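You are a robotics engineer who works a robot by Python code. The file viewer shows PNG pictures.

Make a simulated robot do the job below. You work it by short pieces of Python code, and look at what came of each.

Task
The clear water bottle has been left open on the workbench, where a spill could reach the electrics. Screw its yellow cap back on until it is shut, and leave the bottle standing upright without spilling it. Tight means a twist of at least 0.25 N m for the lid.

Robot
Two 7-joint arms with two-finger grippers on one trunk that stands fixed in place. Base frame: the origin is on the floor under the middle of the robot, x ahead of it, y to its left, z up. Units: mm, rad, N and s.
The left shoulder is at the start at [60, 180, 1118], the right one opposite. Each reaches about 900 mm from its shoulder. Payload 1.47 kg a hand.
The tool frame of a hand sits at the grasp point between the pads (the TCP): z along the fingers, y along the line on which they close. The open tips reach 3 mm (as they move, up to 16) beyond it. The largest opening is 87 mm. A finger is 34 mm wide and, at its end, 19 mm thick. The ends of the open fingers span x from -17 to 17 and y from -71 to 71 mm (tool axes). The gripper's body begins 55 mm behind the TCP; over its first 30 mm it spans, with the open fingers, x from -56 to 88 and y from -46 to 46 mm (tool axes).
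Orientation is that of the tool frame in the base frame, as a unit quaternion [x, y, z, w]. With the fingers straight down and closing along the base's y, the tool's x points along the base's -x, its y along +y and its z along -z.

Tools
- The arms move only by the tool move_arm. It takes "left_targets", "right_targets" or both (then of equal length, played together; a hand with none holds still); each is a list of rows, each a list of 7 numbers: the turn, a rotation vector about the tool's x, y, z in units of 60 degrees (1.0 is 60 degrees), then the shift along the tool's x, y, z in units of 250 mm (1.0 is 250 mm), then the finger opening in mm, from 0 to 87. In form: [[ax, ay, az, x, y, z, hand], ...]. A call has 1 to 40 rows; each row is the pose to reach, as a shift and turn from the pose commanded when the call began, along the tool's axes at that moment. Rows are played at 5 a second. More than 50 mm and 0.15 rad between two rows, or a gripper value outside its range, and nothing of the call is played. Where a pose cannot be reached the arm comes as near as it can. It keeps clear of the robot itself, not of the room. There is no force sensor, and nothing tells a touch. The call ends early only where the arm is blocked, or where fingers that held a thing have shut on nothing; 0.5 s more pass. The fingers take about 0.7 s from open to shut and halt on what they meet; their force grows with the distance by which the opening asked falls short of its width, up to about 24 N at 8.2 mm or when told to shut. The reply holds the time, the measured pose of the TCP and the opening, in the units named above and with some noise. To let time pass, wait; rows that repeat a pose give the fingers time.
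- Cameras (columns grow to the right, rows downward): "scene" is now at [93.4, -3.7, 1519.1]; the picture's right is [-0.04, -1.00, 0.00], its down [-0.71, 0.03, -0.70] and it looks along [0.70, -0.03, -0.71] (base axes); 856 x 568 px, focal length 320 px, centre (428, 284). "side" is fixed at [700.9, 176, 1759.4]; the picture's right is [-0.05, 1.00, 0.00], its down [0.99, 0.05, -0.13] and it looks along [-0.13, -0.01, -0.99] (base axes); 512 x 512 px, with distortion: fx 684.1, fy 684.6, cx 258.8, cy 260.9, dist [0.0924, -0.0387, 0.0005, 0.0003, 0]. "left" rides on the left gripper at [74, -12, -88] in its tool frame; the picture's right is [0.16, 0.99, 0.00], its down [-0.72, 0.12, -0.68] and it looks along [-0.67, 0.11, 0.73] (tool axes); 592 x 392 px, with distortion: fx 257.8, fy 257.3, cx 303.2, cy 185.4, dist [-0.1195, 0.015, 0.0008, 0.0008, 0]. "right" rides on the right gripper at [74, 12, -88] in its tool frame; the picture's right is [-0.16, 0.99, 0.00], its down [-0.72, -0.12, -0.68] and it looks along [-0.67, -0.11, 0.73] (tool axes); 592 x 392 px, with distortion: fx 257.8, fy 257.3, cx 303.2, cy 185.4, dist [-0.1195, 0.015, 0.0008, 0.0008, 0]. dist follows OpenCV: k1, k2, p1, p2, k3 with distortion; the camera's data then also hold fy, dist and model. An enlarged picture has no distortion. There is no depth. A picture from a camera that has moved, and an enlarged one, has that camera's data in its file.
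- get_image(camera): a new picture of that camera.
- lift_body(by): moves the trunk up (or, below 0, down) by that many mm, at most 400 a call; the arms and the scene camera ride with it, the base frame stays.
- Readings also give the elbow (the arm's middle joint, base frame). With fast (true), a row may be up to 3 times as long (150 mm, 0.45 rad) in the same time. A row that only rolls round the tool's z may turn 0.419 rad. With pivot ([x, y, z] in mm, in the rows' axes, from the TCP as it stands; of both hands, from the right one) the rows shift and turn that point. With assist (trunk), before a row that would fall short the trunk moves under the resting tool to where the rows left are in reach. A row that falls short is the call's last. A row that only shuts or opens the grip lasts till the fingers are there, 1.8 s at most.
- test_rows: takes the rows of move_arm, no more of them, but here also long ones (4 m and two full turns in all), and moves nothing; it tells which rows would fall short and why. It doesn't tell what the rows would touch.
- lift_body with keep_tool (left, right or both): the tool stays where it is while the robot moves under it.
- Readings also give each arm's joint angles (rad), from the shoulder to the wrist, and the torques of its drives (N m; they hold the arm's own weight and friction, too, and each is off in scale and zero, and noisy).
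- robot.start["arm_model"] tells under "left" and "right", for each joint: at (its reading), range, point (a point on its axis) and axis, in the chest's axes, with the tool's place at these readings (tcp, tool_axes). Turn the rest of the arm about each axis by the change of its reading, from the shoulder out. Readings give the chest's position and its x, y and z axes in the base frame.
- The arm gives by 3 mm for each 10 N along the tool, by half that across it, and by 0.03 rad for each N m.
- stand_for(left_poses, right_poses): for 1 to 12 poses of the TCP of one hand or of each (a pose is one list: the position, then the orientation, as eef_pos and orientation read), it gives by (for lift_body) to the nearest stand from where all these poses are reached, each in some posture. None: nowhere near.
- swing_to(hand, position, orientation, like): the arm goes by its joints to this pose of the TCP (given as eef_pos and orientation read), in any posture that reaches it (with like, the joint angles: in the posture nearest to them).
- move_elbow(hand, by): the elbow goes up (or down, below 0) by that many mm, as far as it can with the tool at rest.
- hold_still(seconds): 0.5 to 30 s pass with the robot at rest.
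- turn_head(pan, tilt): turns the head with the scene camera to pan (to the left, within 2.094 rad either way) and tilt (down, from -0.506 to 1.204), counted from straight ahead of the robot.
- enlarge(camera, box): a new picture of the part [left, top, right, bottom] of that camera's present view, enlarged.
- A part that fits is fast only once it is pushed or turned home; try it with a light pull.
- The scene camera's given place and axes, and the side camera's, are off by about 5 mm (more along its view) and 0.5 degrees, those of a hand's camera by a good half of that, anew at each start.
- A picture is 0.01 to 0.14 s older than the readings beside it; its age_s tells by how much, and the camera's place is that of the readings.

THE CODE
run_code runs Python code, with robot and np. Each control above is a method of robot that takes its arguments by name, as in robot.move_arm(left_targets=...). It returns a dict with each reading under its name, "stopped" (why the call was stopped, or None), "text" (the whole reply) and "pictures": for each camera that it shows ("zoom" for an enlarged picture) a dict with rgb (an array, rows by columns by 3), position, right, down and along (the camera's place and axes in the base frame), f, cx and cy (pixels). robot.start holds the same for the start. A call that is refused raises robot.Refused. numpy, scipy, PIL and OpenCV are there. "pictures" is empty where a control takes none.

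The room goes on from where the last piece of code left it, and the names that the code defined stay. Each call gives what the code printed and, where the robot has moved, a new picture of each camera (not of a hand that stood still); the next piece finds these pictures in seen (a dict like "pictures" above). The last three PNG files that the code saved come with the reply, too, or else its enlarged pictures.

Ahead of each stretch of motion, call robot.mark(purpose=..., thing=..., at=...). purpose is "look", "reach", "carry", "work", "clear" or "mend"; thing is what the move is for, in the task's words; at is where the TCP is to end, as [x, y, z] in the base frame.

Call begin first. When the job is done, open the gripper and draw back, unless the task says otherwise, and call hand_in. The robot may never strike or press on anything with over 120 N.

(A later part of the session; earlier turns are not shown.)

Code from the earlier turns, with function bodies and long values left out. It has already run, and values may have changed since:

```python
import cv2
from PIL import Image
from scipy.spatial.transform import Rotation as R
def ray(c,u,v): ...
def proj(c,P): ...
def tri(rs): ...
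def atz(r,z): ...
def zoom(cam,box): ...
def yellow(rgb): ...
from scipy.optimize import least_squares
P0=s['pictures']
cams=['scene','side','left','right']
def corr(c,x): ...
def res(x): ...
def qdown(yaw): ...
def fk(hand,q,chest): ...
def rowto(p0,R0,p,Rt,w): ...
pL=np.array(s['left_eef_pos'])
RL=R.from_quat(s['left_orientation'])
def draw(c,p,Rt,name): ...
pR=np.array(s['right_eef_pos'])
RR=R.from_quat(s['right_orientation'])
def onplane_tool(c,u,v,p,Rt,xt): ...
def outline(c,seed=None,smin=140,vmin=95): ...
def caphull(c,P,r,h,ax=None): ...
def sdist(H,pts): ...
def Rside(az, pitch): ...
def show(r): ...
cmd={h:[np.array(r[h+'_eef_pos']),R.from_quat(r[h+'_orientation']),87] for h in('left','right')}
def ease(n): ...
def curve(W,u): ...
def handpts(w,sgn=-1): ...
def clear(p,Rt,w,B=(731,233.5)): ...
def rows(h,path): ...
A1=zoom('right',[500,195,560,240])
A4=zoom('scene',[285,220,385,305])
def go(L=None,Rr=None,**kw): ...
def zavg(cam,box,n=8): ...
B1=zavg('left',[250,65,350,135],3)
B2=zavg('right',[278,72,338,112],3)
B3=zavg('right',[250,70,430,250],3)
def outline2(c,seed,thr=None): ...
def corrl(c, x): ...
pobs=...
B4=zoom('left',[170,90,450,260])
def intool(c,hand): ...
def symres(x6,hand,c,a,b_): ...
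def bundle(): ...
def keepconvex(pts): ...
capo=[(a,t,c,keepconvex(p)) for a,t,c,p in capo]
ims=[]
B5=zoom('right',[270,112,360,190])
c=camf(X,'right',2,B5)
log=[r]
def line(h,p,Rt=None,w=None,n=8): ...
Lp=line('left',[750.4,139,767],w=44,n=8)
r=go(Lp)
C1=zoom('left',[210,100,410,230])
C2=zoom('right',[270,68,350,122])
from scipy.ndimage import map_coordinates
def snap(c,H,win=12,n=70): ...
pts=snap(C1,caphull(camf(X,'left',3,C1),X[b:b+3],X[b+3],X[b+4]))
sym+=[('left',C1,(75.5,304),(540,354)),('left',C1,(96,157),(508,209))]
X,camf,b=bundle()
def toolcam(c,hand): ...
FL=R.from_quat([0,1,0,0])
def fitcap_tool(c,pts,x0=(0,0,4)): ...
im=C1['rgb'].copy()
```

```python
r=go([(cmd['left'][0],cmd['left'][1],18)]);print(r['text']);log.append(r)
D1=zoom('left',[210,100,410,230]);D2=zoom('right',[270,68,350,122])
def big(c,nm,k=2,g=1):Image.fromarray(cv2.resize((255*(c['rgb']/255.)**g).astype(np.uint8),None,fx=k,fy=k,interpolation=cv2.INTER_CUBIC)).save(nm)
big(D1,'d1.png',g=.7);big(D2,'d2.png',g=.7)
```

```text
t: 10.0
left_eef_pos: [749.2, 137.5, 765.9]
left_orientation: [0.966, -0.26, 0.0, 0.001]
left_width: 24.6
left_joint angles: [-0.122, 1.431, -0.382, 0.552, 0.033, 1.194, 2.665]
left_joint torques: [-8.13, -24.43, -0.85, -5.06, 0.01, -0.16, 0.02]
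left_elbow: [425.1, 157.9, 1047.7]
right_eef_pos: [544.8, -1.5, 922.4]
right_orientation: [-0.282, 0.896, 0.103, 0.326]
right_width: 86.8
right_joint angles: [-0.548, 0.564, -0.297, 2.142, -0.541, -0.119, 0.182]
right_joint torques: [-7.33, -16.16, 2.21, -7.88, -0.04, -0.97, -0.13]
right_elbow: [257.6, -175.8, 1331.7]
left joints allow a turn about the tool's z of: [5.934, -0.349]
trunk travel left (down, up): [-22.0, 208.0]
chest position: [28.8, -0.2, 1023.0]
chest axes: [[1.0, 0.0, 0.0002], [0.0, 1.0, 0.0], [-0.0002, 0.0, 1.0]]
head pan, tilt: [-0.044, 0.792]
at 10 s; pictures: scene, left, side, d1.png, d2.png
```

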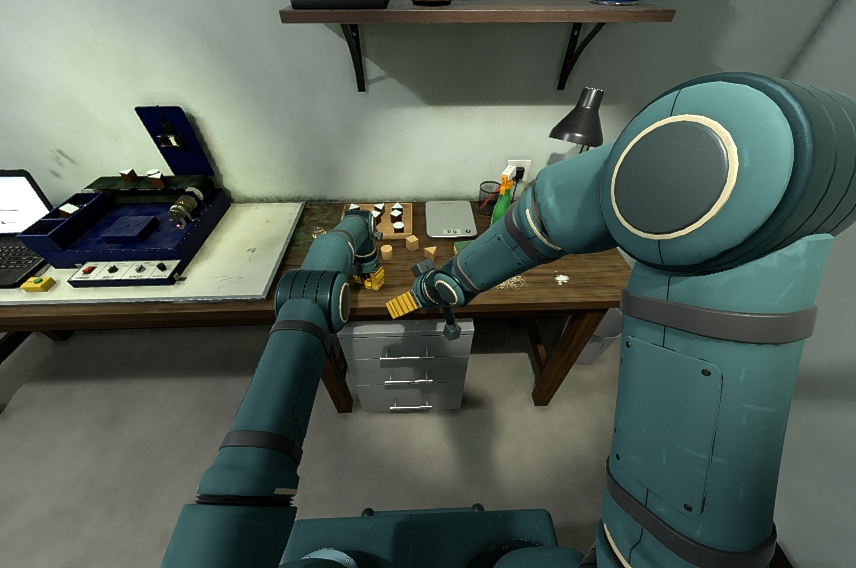

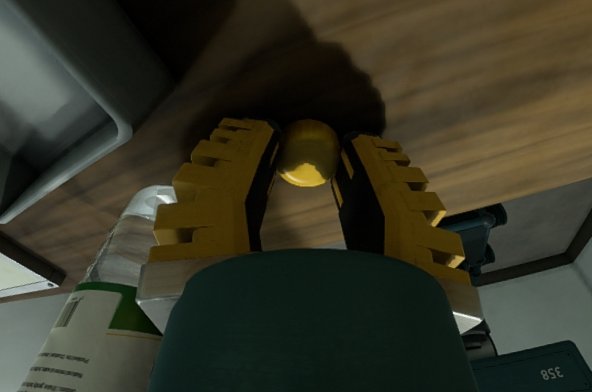

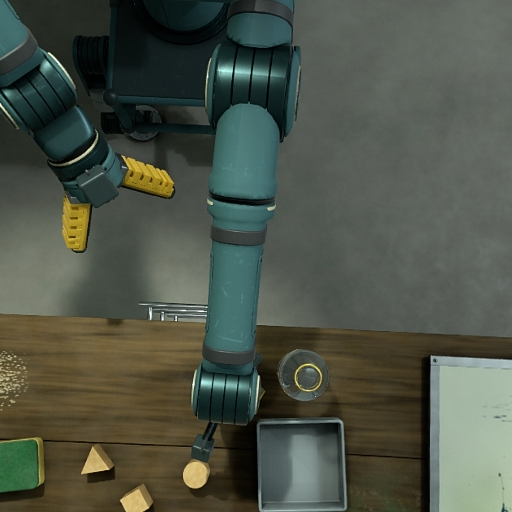

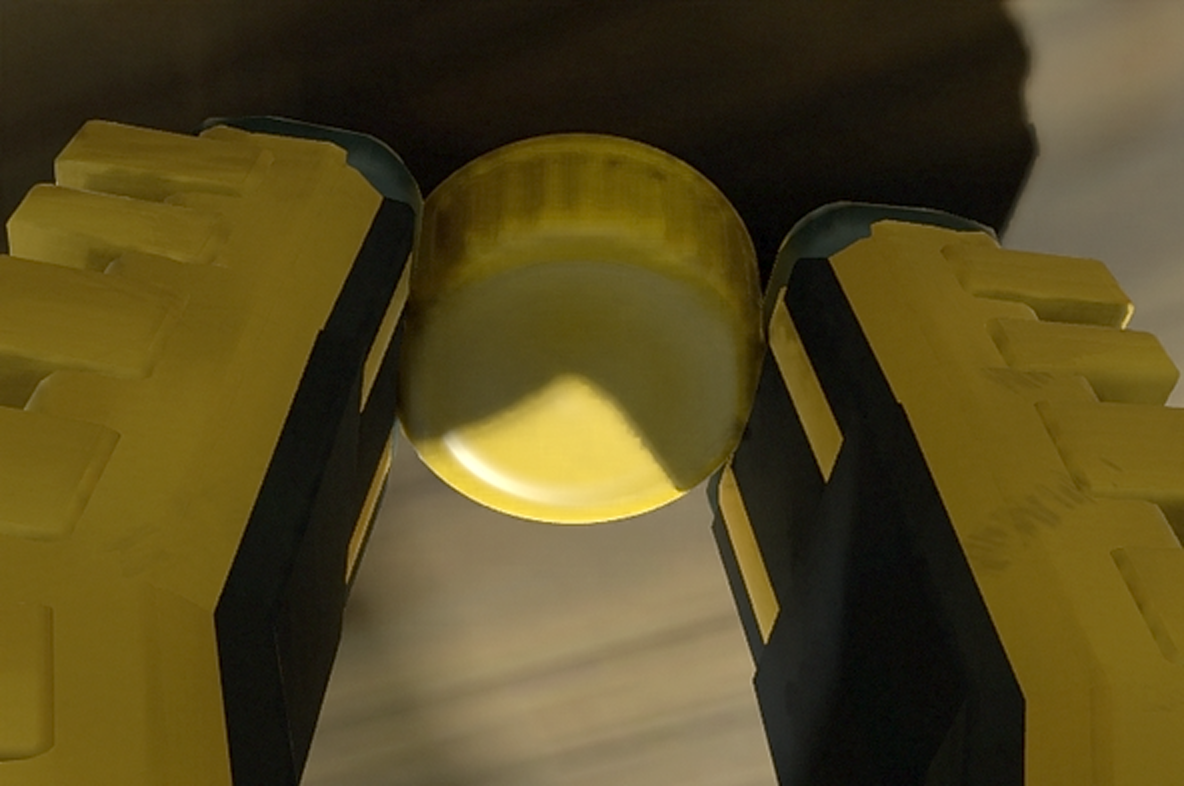

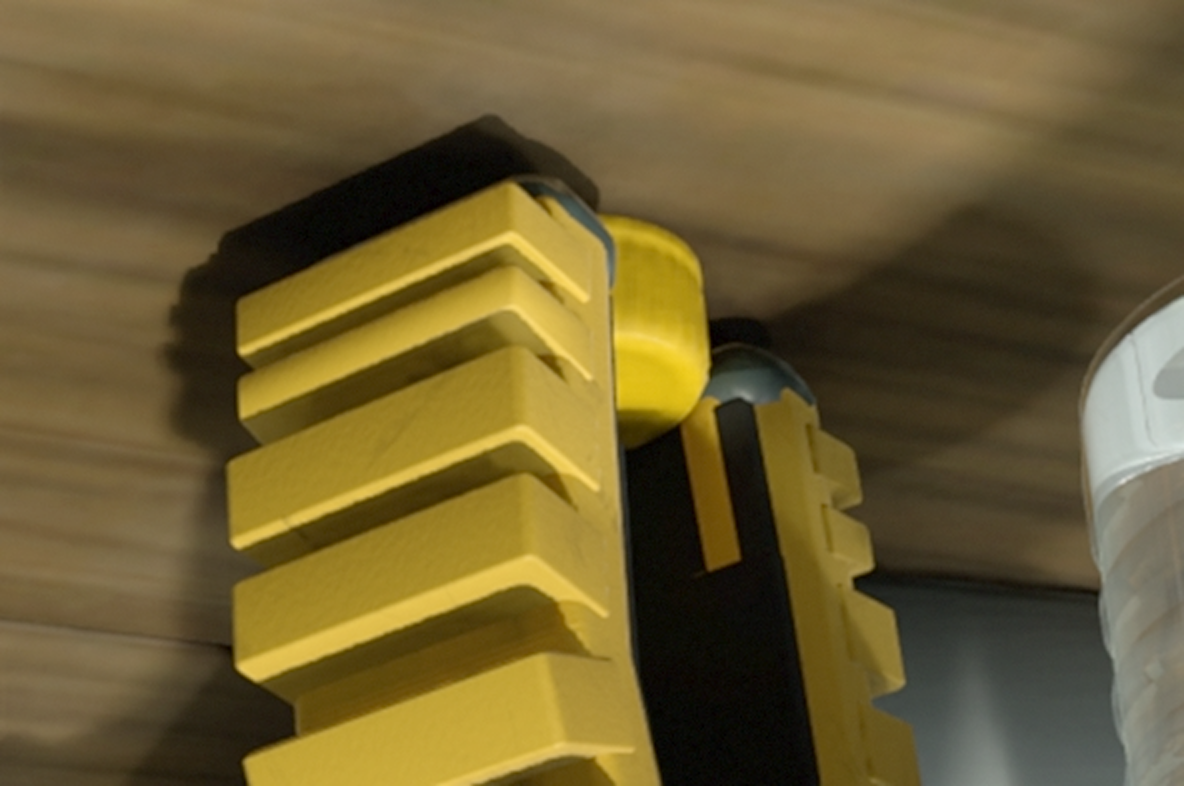

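```python
c=camf(X,'right',2,B3);pl0=np.array(log[0]['left_eef_pos']);Rl0=R.from_quat(log[0]['left_orientation'])
for uv in ((140,311),(153,289),(155,329)):
    o,d=ray(c,*uv);o=Rl0.inv().apply(o-pl0);d=Rl0.inv().apply(d)
    print([np.round(o+d*(yy-o[1])/d[1],1) for yy in(2,-12,-26)])
Bc=np.array([730.5,233.2])
def circ(P,rad,n=60):
    a=np.linspace(0,2*np.pi,n);return np.array(P)+np.stack([rad*np.cos(a),rad*np.sin(a),0*a],1)
def over(c,cc,items,k=2,g=1):
    im=cv2.resize((255*(c['rgb']/255.)**g).astype(np.uint8),None,fx=k,fy=k,interpolation=cv2.INTER_CUBIC)
    for Q in items:
        for u_,v_ in proj(cc,Q)*k:cv2.circle(im,(int(u_),int(v_)),1,(255,0,0),-1)
    return im
its=[circ([*Bc,z],31.5) for z in(760,810,850,880)]
Image.fromarray(over(B3,c,its)).save('o1.png');Image.fromarray(over(A4,camf(X,'scene',1,A4),its,k=1.5)).save('o2.png')
n=18;u=ease(n)
pl=curve([cmd['left'][0],[747,135,830],[728,133,930],[714,165,995],[711,226,1000]],u)
Lp=[(pl[i],qdown(np.radians(150+22*np.clip((u[i]-0.4)/0.6,0,1))),0) for i in range(n)]
print([round(clear(a[0],a[1],32,B=Bc)) for a in Lp])
AZ=40;dB=np.array([np.cos(np.radians(AZ)),np.sin(np.radians(AZ)),0])
Rp=[tuple(cmd['right'])]*4+line('right',np.r_[Bc,888]-130*dB,Rside(AZ,15),87,n-4)
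print(robot.test_rows(left_targets=rows('left',Lp),right_targets=rows('right',Rp))['text'])
from scipy.spatial.distance import cdist
print([round(cdist(a[0]+a[1].apply(handpts(32)),q[0]+q[1].apply(handpts(87,1))).min()) for a,q in zip(Lp,Rp)])
```

```text
[array([  91.9,    2. , -101.1]), array([ 103.4,  -12. , -100.4]), array([114.8, -26. , -99.8])]
[array([ 77.7,   2. , -86. ]), array([ 88.6, -12. , -84.7]), array([ 99.4, -26. , -83.4])]
[array([  79.1,    2. , -115.7]), array([  90. ,  -12. , -115.7]), array([ 100.9,  -26. , -115.7])]
[18, 18, 19, 21, 23, 27, 27, 26, 30, 37, 37, 30, 27, 24, 22, 22, 23, 23]
every row is in reach
[190, 191, 192, 188, 184, 175, 161, 147, 129, 110, 100, 101, 105, 107, 110, 113, 116, 117]
at 10 s; pictures: scene, side, o1.png, o2.png
```

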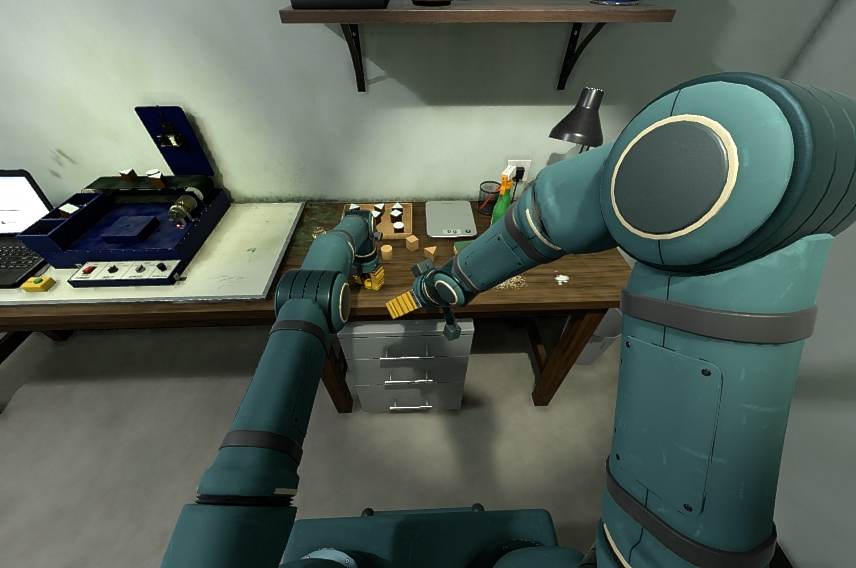

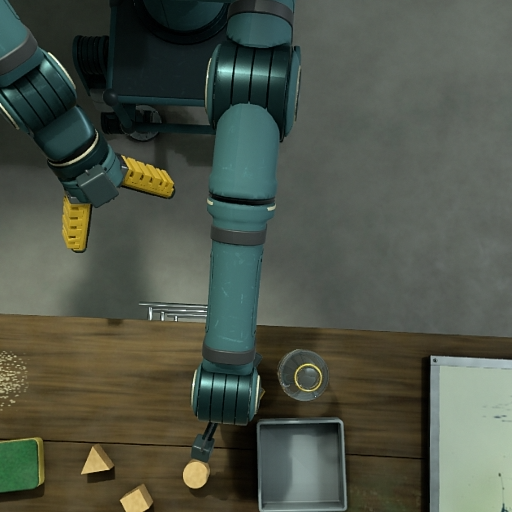

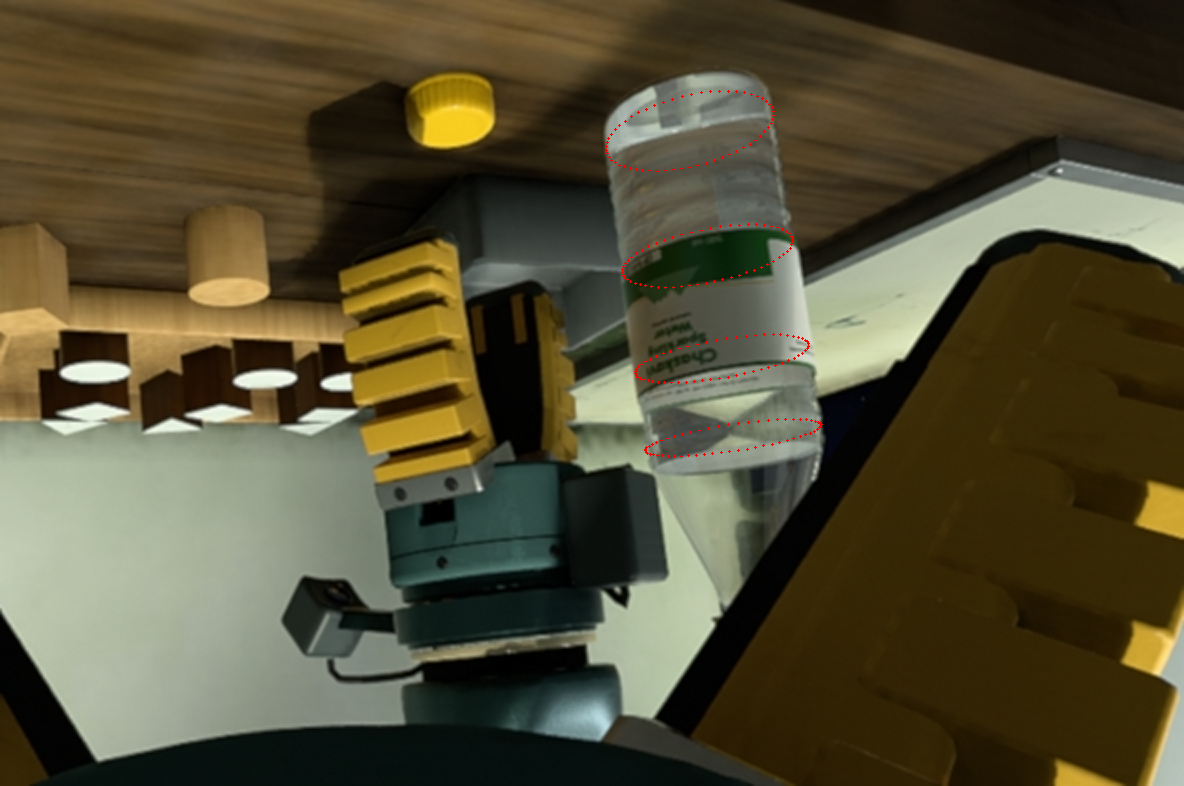

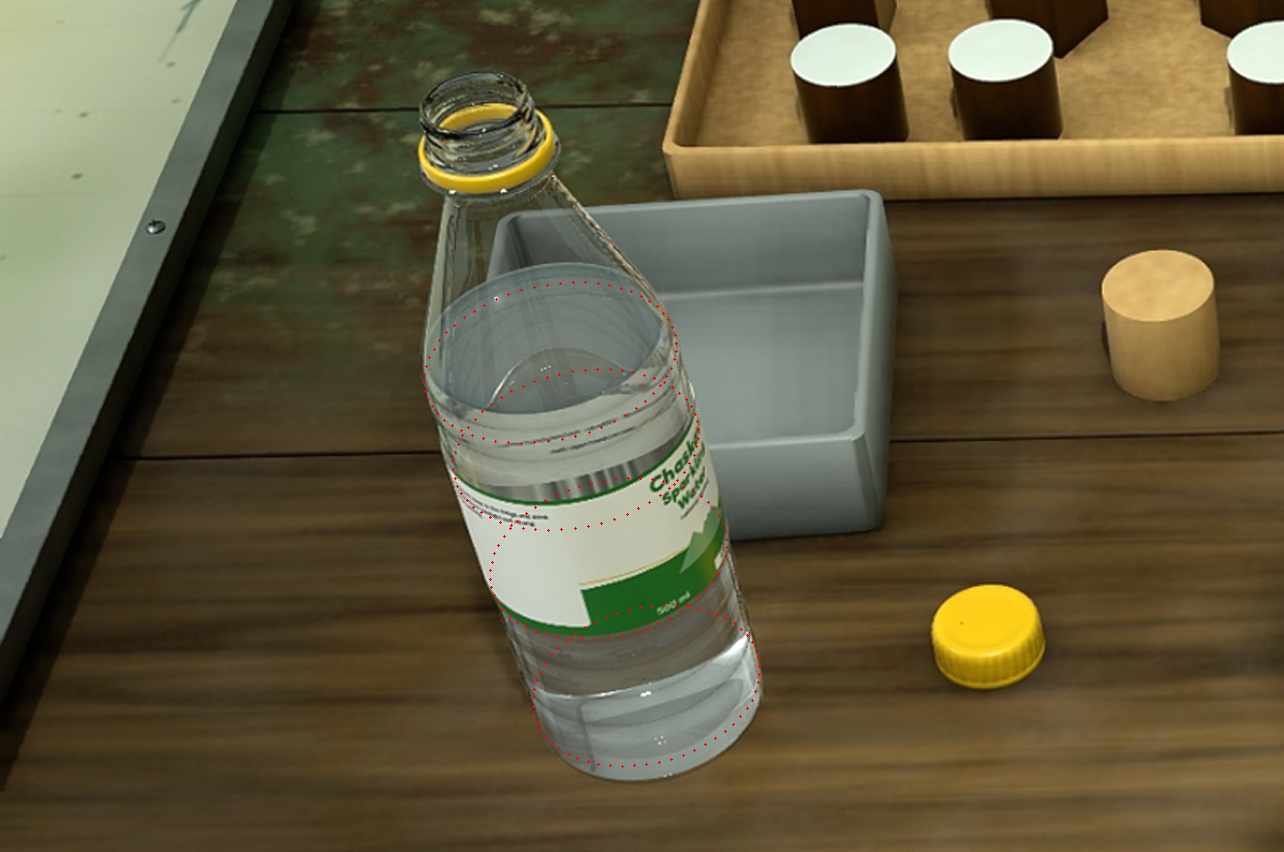

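```python
robot.mark(purpose='carry',thing='yellow cap',at=[730.5,233.2,968])
r=go(Lp,Rp);print(r['text']);log.append(r)
E1=zoom('left',[200,50,410,200])
uv=proj(r['pictures']['right'],[722,230,968])[0];print(uv)
E2=zoom('right',[int(uv[0]-60),int(uv[1]-40),int(uv[0]+60),int(uv[1]+40)])
E3=zoom('right',[180,20,440,250])
big(E1,'e1.png',g=.8);big(E2,'e2.png',g=.8);big(E3,'e3.png',g=.8)
```

```text
t: 14.1
left_eef_pos: [710.6, 227.1, 999.4]
left_orientation: [0.997, -0.071, 0.0, 0.0]
left_width: 19.1
left_joint angles: [-0.209, 0.965, -0.504, 0.799, 0.061, 1.408, 2.902]
left_joint torques: [-7.94, -21.94, -1.15, -5.52, -0.04, -0.21, 0.01]
left_elbow: [375.6, 194.0, 1210.4]
right_eef_pos: [631.5, 148.3, 890.0]
right_orientation: [-0.271, 0.747, 0.208, 0.57]
right_width: 86.8
right_joint angles: [-0.621, 1.045, -0.311, 1.838, -0.304, -0.878, 0.084]
right_joint torques: [-8.8, -23.08, 1.15, -7.26, 0.02, -1.39, -0.14]
right_elbow: [337.8, -59.8, 1229.6]
left joints allow a turn about the tool's z of: [6.283, -0.175]
right joints allow a turn about the tool's z of: [5.411, -1.571]
trunk travel left (down, up): [-22.0, 208.0]
chest position: [28.7, -0.2, 1022.8]
chest axes: [[1.0, 0.0, 0.0002], [0.0, 1.0, 0.0], [-0.0002, 0.0, 1.0]]
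head pan, tilt: [-0.044, 0.792]
Traceback (most recent call last):
  File "code17", line 4, in <module>
    uv=proj(r['pictures']['right'],[722,230,968])[0];print(uv)
            ~~~~~~~~~~~~~^^^^^^^^^
KeyError: 'right'
at 14 s; pictures: scene, right, left, side, 095_zoom.png
```

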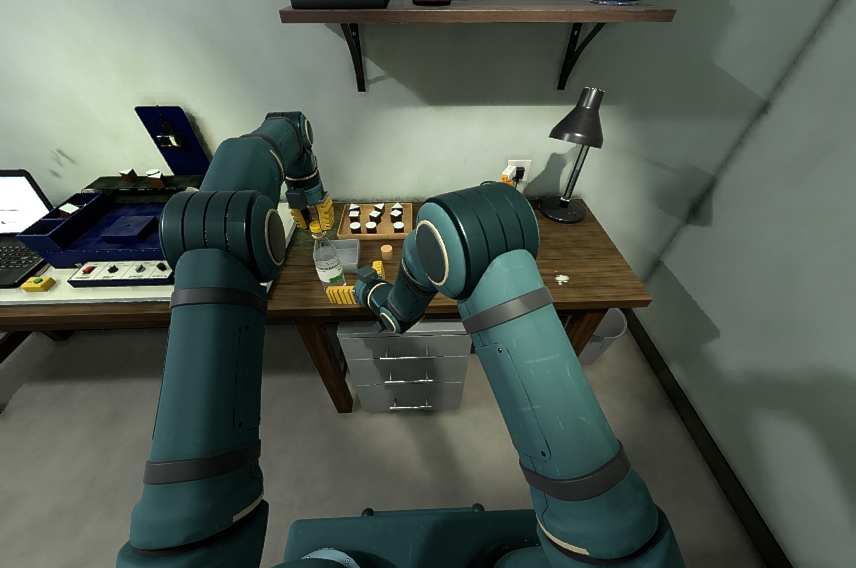

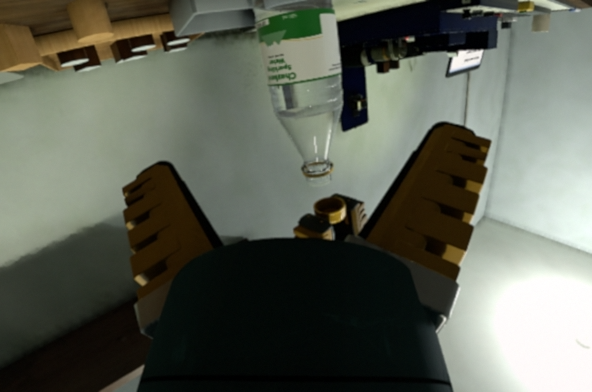

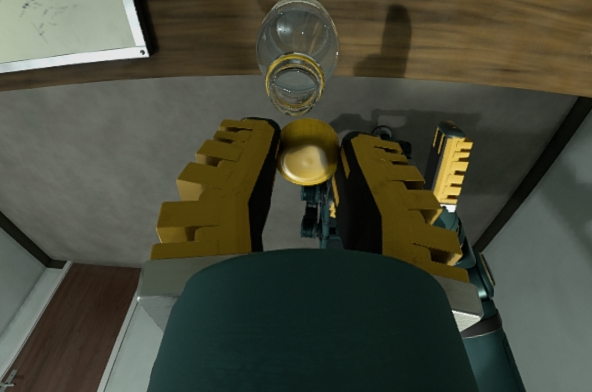

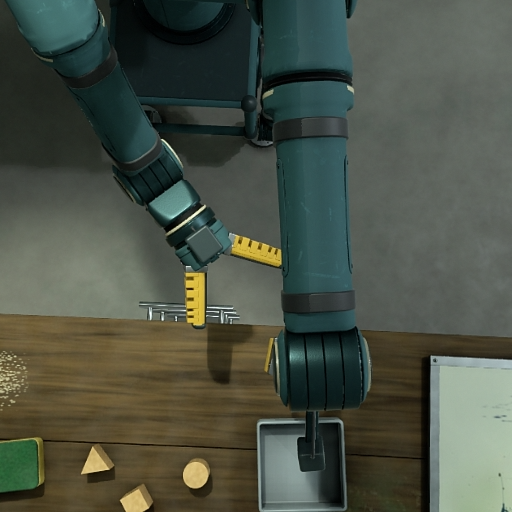

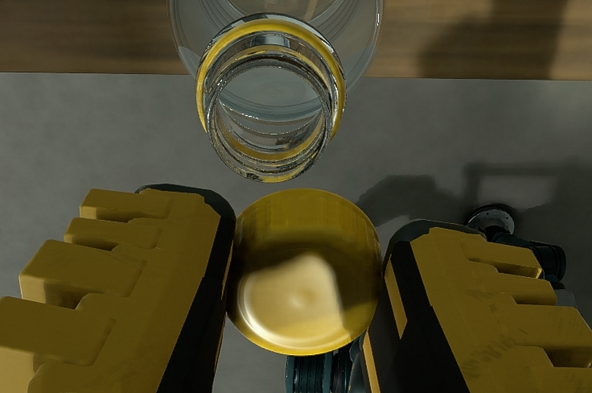

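```python
E2=zoom('right',[285,152,365,238]);E3=zoom('right',[220,0,400,200]);E4=zoom('scene',[292,205,340,245]);E5=zoom('left',[250,45,340,120]);E6=zoom('left',[255,110,365,192])
big(E2,'e2.png',g=.7);big(E4,'e4.png',k=1.4,g=.8);big(E5,'e5.png',g=.7)
```

```text
at 14 s; pictures: e2.png, e4.png, e5.png
```

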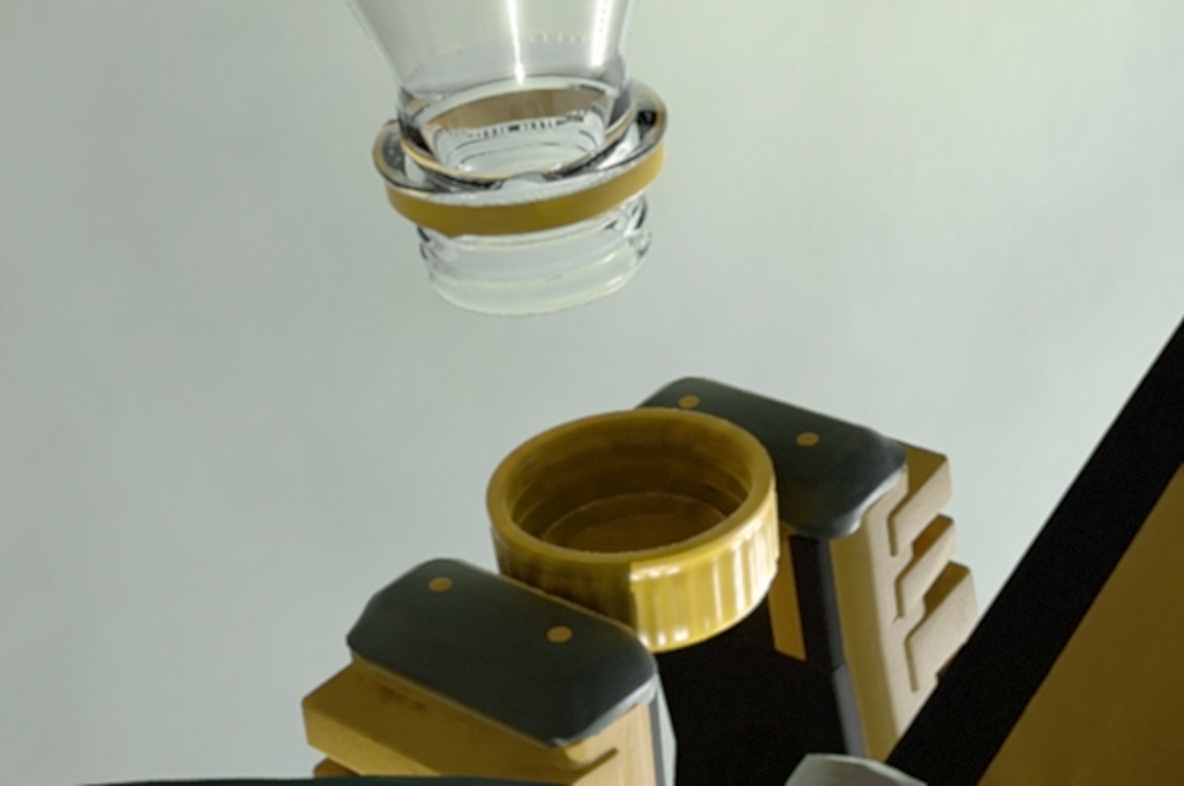

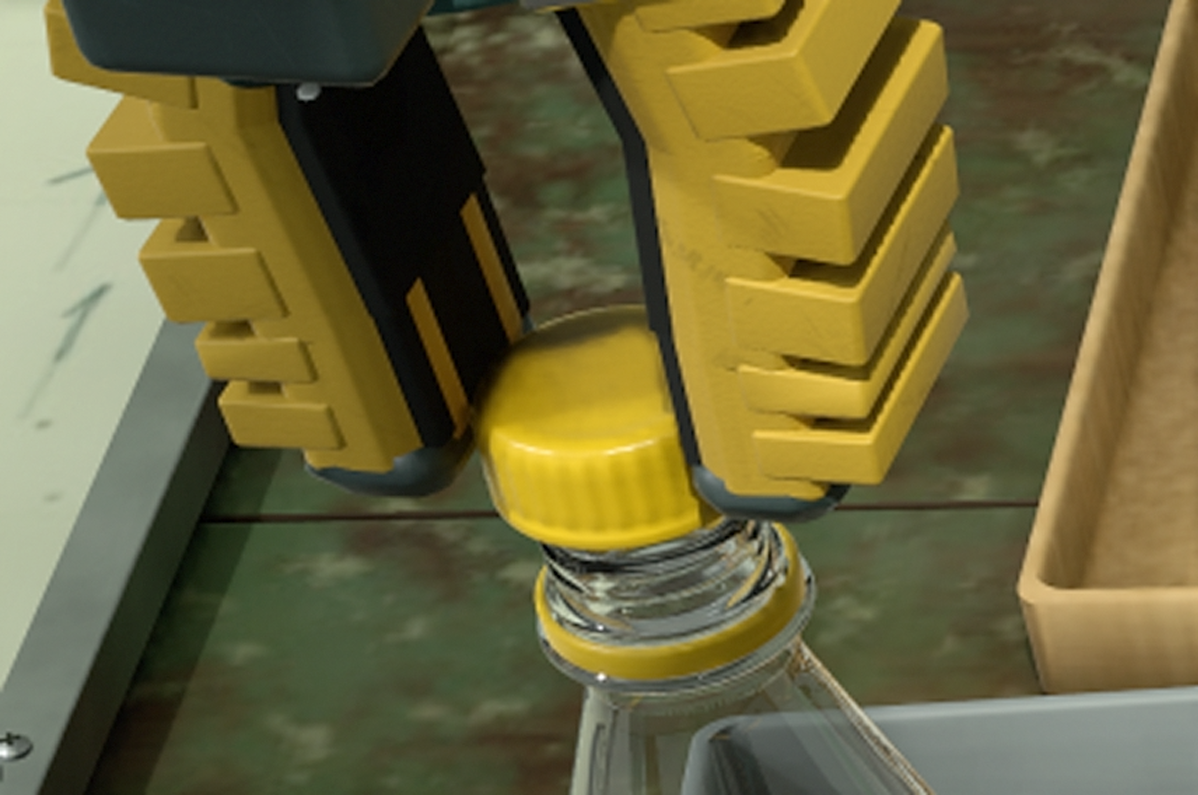

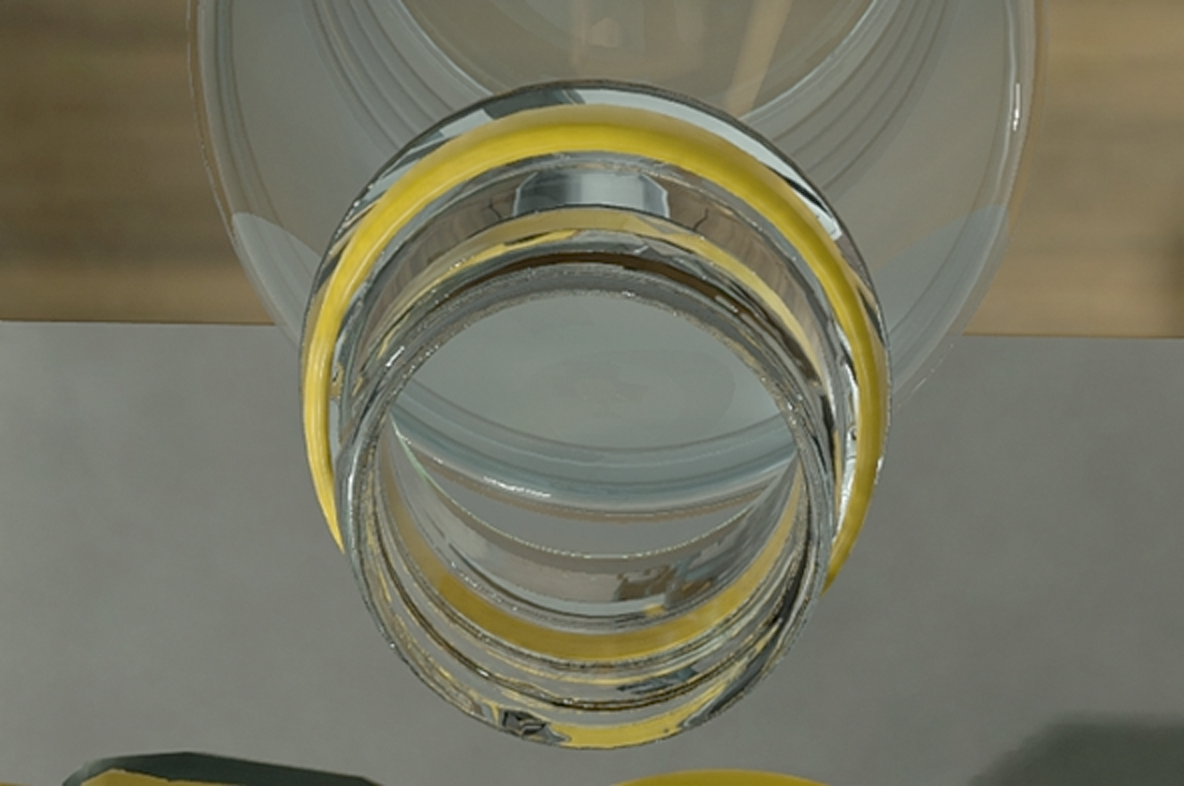

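```python
def hull(cc,Q):
    uv=proj(cc,Q);return uv[cv2.convexHull(uv.astype(np.float32),returnPoints=False)[:,0]]
def neckpts(M,ax=None):
    Q=np.concatenate([circ([0,0,dz],rr,120)[:-1] for dz,rr in NECK])
    return (Q if ax is None else ax.apply(Q))+M
cE={k:camf(X,cn,9,c) for k,cn,c in(('r','right',E2),('s','scene',E4),('l','left',E5),('lc','left',E6))}
M0=np.array([730.5,233.2,960]);C0=np.array([711,226.3,996])
its=[circ(M0,12.5,80),circ(M0-[0,0,15],16.5,80),circ(C0-[0,0,12.4],15.7,80),circ(C0-[0,0,1.2],14.9,80)]
Image.fromarray(over(E2,cE['r'],its,g=.7)).save('o1.png');Image.fromarray(over(E6,cE['lc'],its,g=.7)).save('o2.png');Image.fromarray(over(E5,cE['l'],its,g=.7)).save('o3.png')
```

```text
at 14 s; pictures: o1.png, o2.png, o3.png
```

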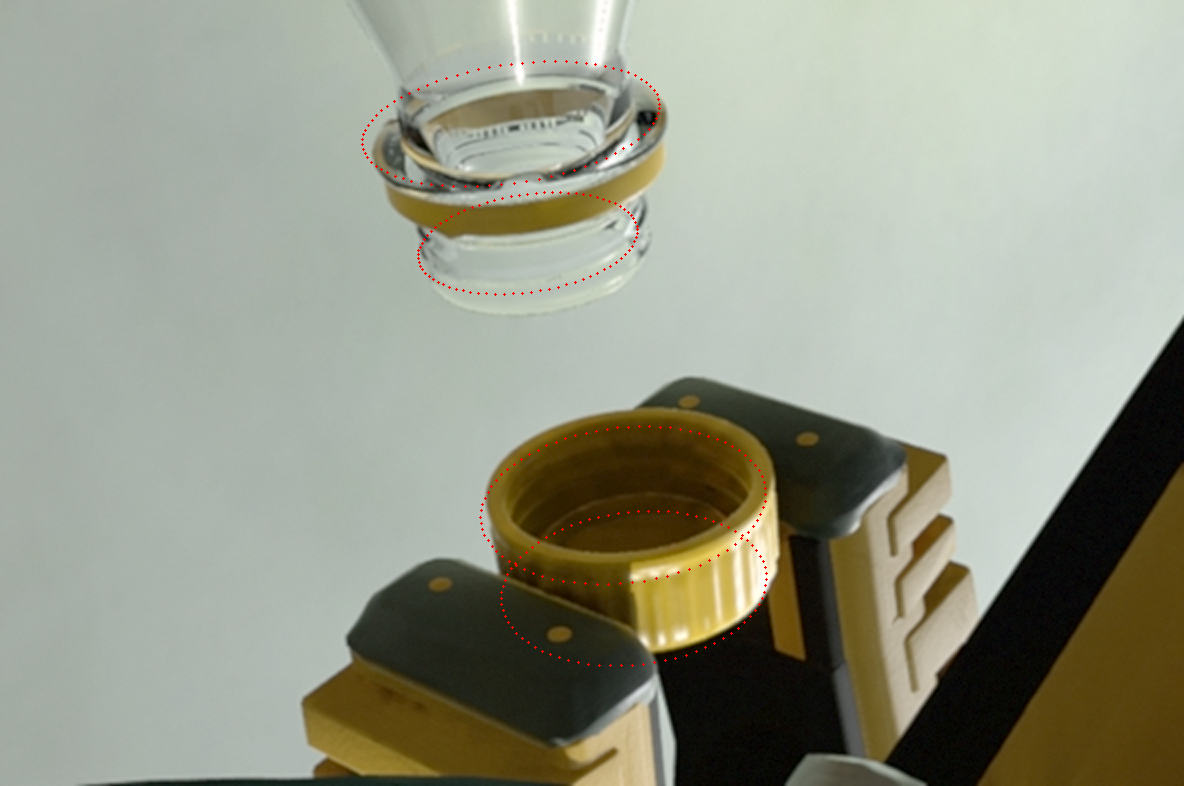

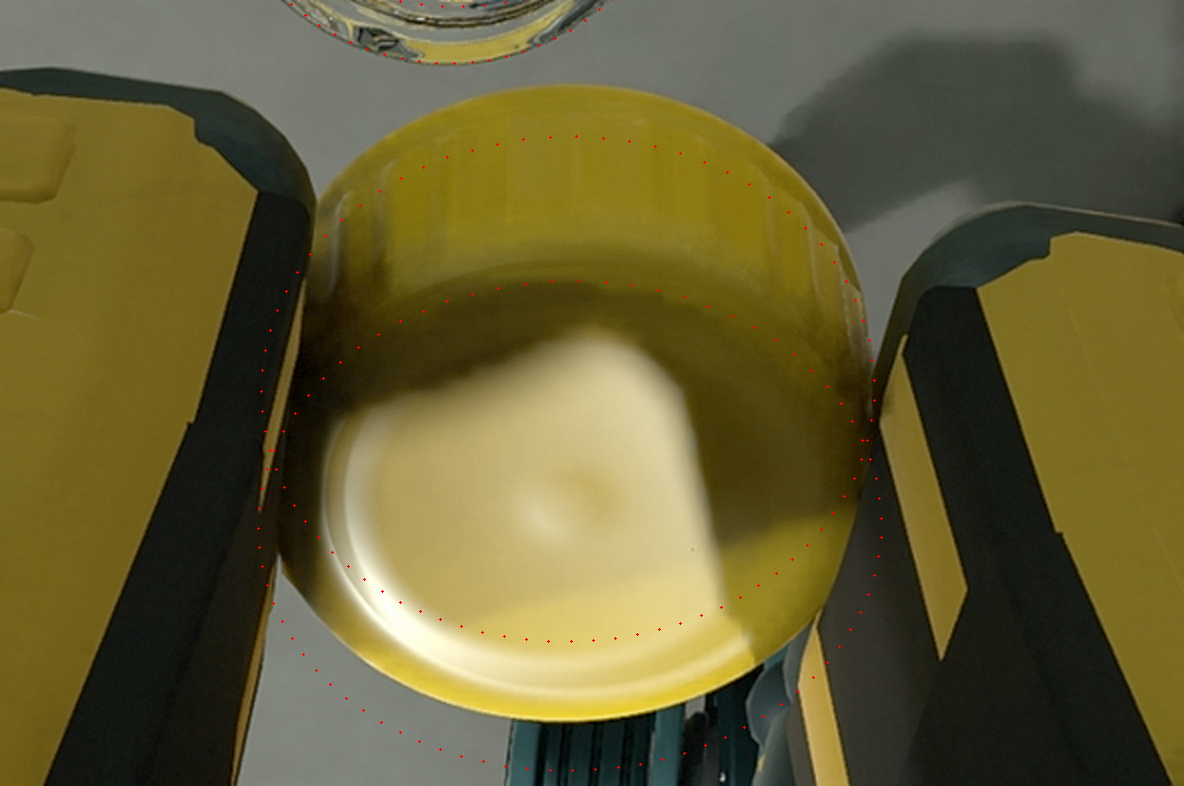

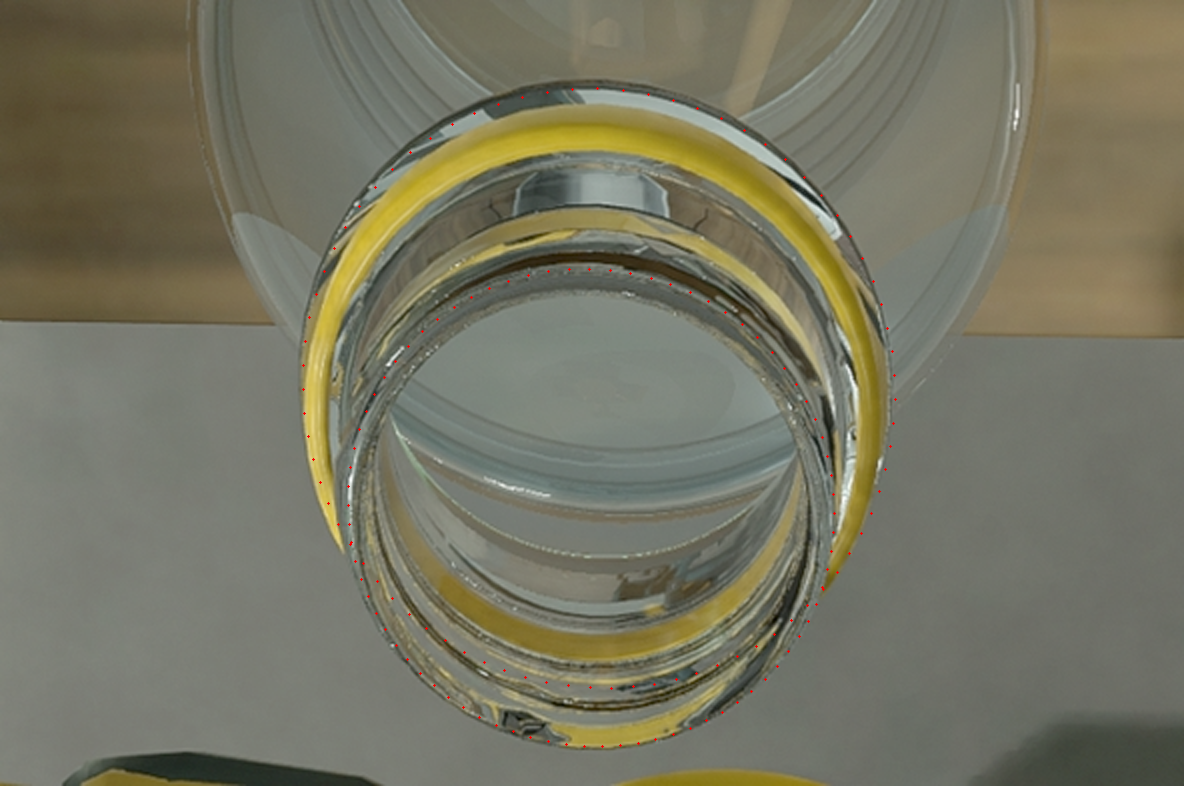

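```python
A=np.array
capP={'lc':A([(580,84),(480,97),(400,129),(335,180),(680,101),(760,143),(820,205),(856,280),(290,590),(340,650),(420,696),(500,717),(580,721),(660,710),(740,678),(805,628),(850,540)])/2,
'r':A([(487,498),(497,467),(530,438),(580,417),(630,409),(680,409),(730,422),(765,451),(777,490),(778,555),(762,599),(720,633),(665,650),(496,562)])/2,
's':A([(530,331),(580,310),(630,305),(484,470),(505,517),(550,543),(610,550),(670,541),(715,521)])/1.4}
neckP={'l':A([(590,79),(500,94),(420,136),(350,208),(310,300),(299,390),(690,98),(770,143),(835,212),(877,295),(891,390),(590,749),(510,738),(440,700),(385,640),(680,735),(750,692),(800,632)])/2,
'r':A([(373,152),(381,129),(668,115),(657,92),(530,316),(480,314),(445,301),(590,302),(628,281)])/2,
's':A([(537,625),(560,668),(620,692),(680,690),(750,669),(800,632),(817,590)])/1.4}
def fitrel(cE,capP,neckP,C0,M0,shape=None):
    grp={'l':0,'lc':0,'r':1,'s':2}
    def cc(x,k):g=grp[k];return corrl(cE[k],x[6*g:6*g+6]*[1,1,1,.001,.001,.001])
    def npts(x):
        M=x[23:26];rm,rf,hf=x[26:29]
        return np.concatenate([circ(M,rm-0.5,120)[:-1],circ(M-[0,0,.6],rm,120)[:-1],circ(M-[0,0,hf-.5],rf,120)[:-1],circ(M-[0,0,hf+.5],rf,120)[:-1]])
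    def res(x):
        r=[]
        for g,(sp,sr) in enumerate(((0.8,2),(1.2,3),(2,3))):r+=list(x[6*g:6*g+3]/sp)+list(x[6*g+3:6*g+6]/sr)
        for k,p in capP.items():r+=list(sdist(caphull(cc(x,k),x[18:21],X[b+3],X[b+4],R.from_rotvec([x[21]*.01,x[22]*.01,0])),p)/1.2)
        for k,p in neckP.items():r+=list(sdist(hull(cc(x,k),npts(x)),p)/1.2)
        r+=list((x[26:29]-([12.5,16.5,15.5] if shape is None else shape))/(1 if shape is None else .05))+list(x[21:23]/10)
        return np.array(r)
    x0=np.r_[np.zeros(18),C0,0,0,M0,12.5,16.5,15.5]
    jac=lambda x:(lambda r0:np.stack([(res(x+np.eye(len(x))[i]*0.01)-r0)/0.01 for i in range(len(x))],1))(res(x))
    so=least_squares(res,x0,jac,loss='soft_l1',max_nfev=40);x=so.x;Cv=np.linalg.inv(so.jac.T@so.jac)
    D=np.zeros((3,len(x)));D[:,23:26]=np.eye(3);D[:,18:21]=-np.eye(3)
    print('cost',so.cost,np.round(x[:18].reshape(3,6),1));print('cap',x[18:21].round(2),'tilt deg',np.degrees(x[21:23]*.01).round(2),np.degrees(np.sqrt(np.diag(Cv))[21:23]*.01).round(2))
    print('mouth',x[23:26].round(2),x[26:29].round(2),'mouth-cap',(D@x).round(2),np.sqrt(np.diag(D@Cv@D.T)).round(2))
    return x,cc
xr,ccf=fitrel(cE,capP,neckP,C0,M0)
print('cap in tool',fitcap_tool(E6,capP['lc']))
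print(cmd['left'][0],cmd['right'][0])
its=[circ([xr[23],xr[24],z],31.5) for z in(810,860,880)]
Image.fromarray(over(E3,corrl(camf(X,'right',9,E3),xr[6:12]*[1,1,1,.001,.001,.001]),its)).save('o1.png')
E7=zoom('right',[110,100,500,300]);big(E7,'e7.png',g=.6)
```

```text
cost 20.484292727604817 [[ 0.2  0.8  0.9 -0.1  0.3  0.7]
 [-0.5 -0.2  2.8 -0.5 -0.7  1.1]
 [-0.8 -1.4  3.1  0.1 -0.7  0.3]]
cap [710.88 226.18 993.23] tilt deg [ 1.11 -0.44] [0.79 0.63]
mouth [730.16 233.05 962.85] [12.38 16.27 16.4 ] mouth-cap [ 19.29   6.88 -30.38] [0.14 0.16 0.28]
cap in tool (array([ 0.02124464, -0.14387211,  5.46000162]), np.float64(0.7112046767349025))
[ 711.  226. 1000.] [630.91422239 149.63761074 888.        ]
at 14 s; pictures: o1.png, e7.png
```

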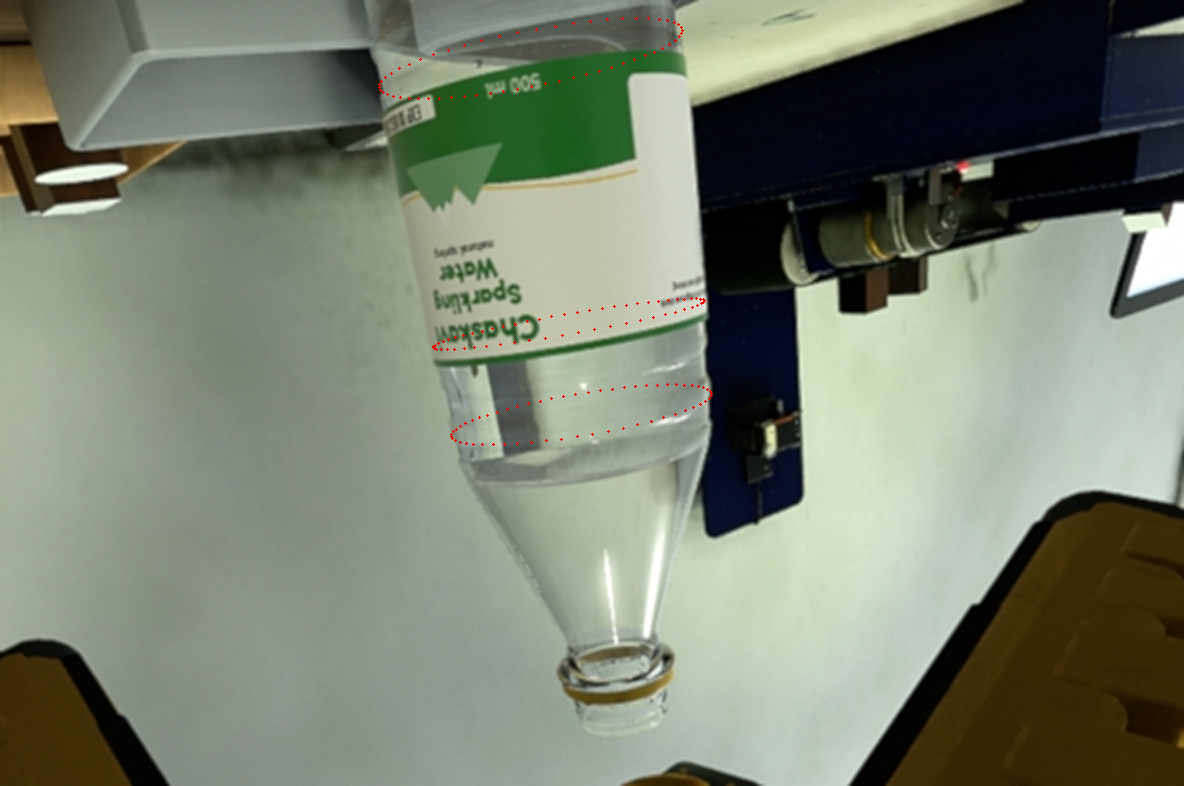

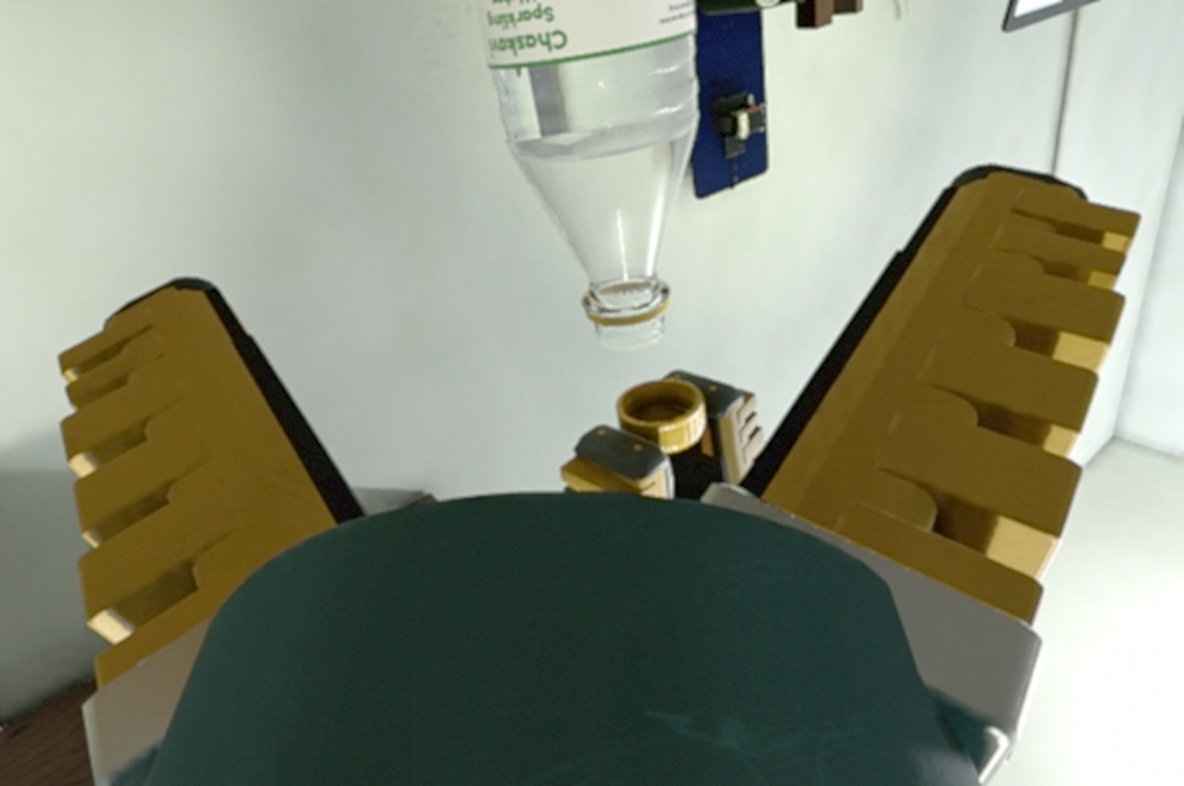

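```python
cr=toolcam(E7,'right')
for a,q in(((248,335),(903,250)),((219,288),(951,185))):
    print([np.round(onplane_tool(cr,p[0]/2,p[1]/2,np.zeros(3),R.identity(),15.5),1) for p in(a,q)])
print('edge',atz(ray(camf(X,'side',0,P0['side']),250,324),750))
Bc=np.array([730.3,233.1])
robot.mark(purpose='reach',thing='clear water bottle',at=list(np.r_[Bc,860]-2*dB))
n=12;u=ease(n)
pr=curve([cmd['right'][0],np.r_[Bc,865]-60*dB,np.r_[Bc,860]-2*dB],u)
Rp=[(pr[i],Rside(AZ,15-12*min(1,u[i]/0.65)),87) for i in range(n)]
print([round(clear(*a,B=Bc)) for a in Rp])
tx=robot.test_rows(right_targets=rows('right',Rp))['text'];print(tx)
if tx.startswith('every'):
    r=go(None,Rp);print(r['text']);log.append(r)
    F1=zoom('right',[100,0,510,270]);big(F1,'f1.png',g=.7)
    F2=zoom('scene',[290,215,380,305]);big(F2,'f2.png',k=1.4)
```

```text
[array([ 15.5, -43.5, -16.6]), array([ 15.5,  43.6, -16.1])]
[array([ 15.5, -52.8,  -4.3]), array([15.5, 54.1, -3.2])]
edge [664.9255044  158.59792872 750.        ]
[103, 95, 83, 71, 60, 50, 40, 32, 23, 15, 10, 9]
every row is in reach
t: 16.9
left_eef_pos: [710.8, 226.7, 999.2]
left_orientation: [0.997, -0.071, 0.0, 0.0]
left_width: 19.1
left_joint angles: [-0.209, 0.965, -0.504, 0.799, 0.061, 1.408, 2.902]
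left_joint torques: [-7.62, -22.2, -1.09, -5.58, 0.02, -0.18, 0.03]
left_elbow: [375.6, 194.0, 1210.4]
right_eef_pos: [729.1, 230.1, 862.8]
right_orientation: [-0.248, 0.681, 0.237, 0.647]
right_width: 86.8
right_joint angles: [-0.541, 1.401, -0.246, 1.23, -0.284, -0.845, 0.115]
right_joint torques: [-9.69, -26.96, 1.2, -9.3, -0.05, -1.31, -0.07]
right_elbow: [377.4, -19.1, 1106.5]
right joints allow a turn about the tool's z of: [5.061, -4.189]
trunk travel left (down, up): [-22.0, 208.0]
chest position: [28.9, -0.2, 1022.8]
chest axes: [[1.0, 0.0, 0.0], [0.0, 1.0, 0.0], [0.0, 0.0, 1.0]]
head pan, tilt: [-0.044, 0.792]
at 17 s; pictures: scene, right, side, f1.png, f2.png
```

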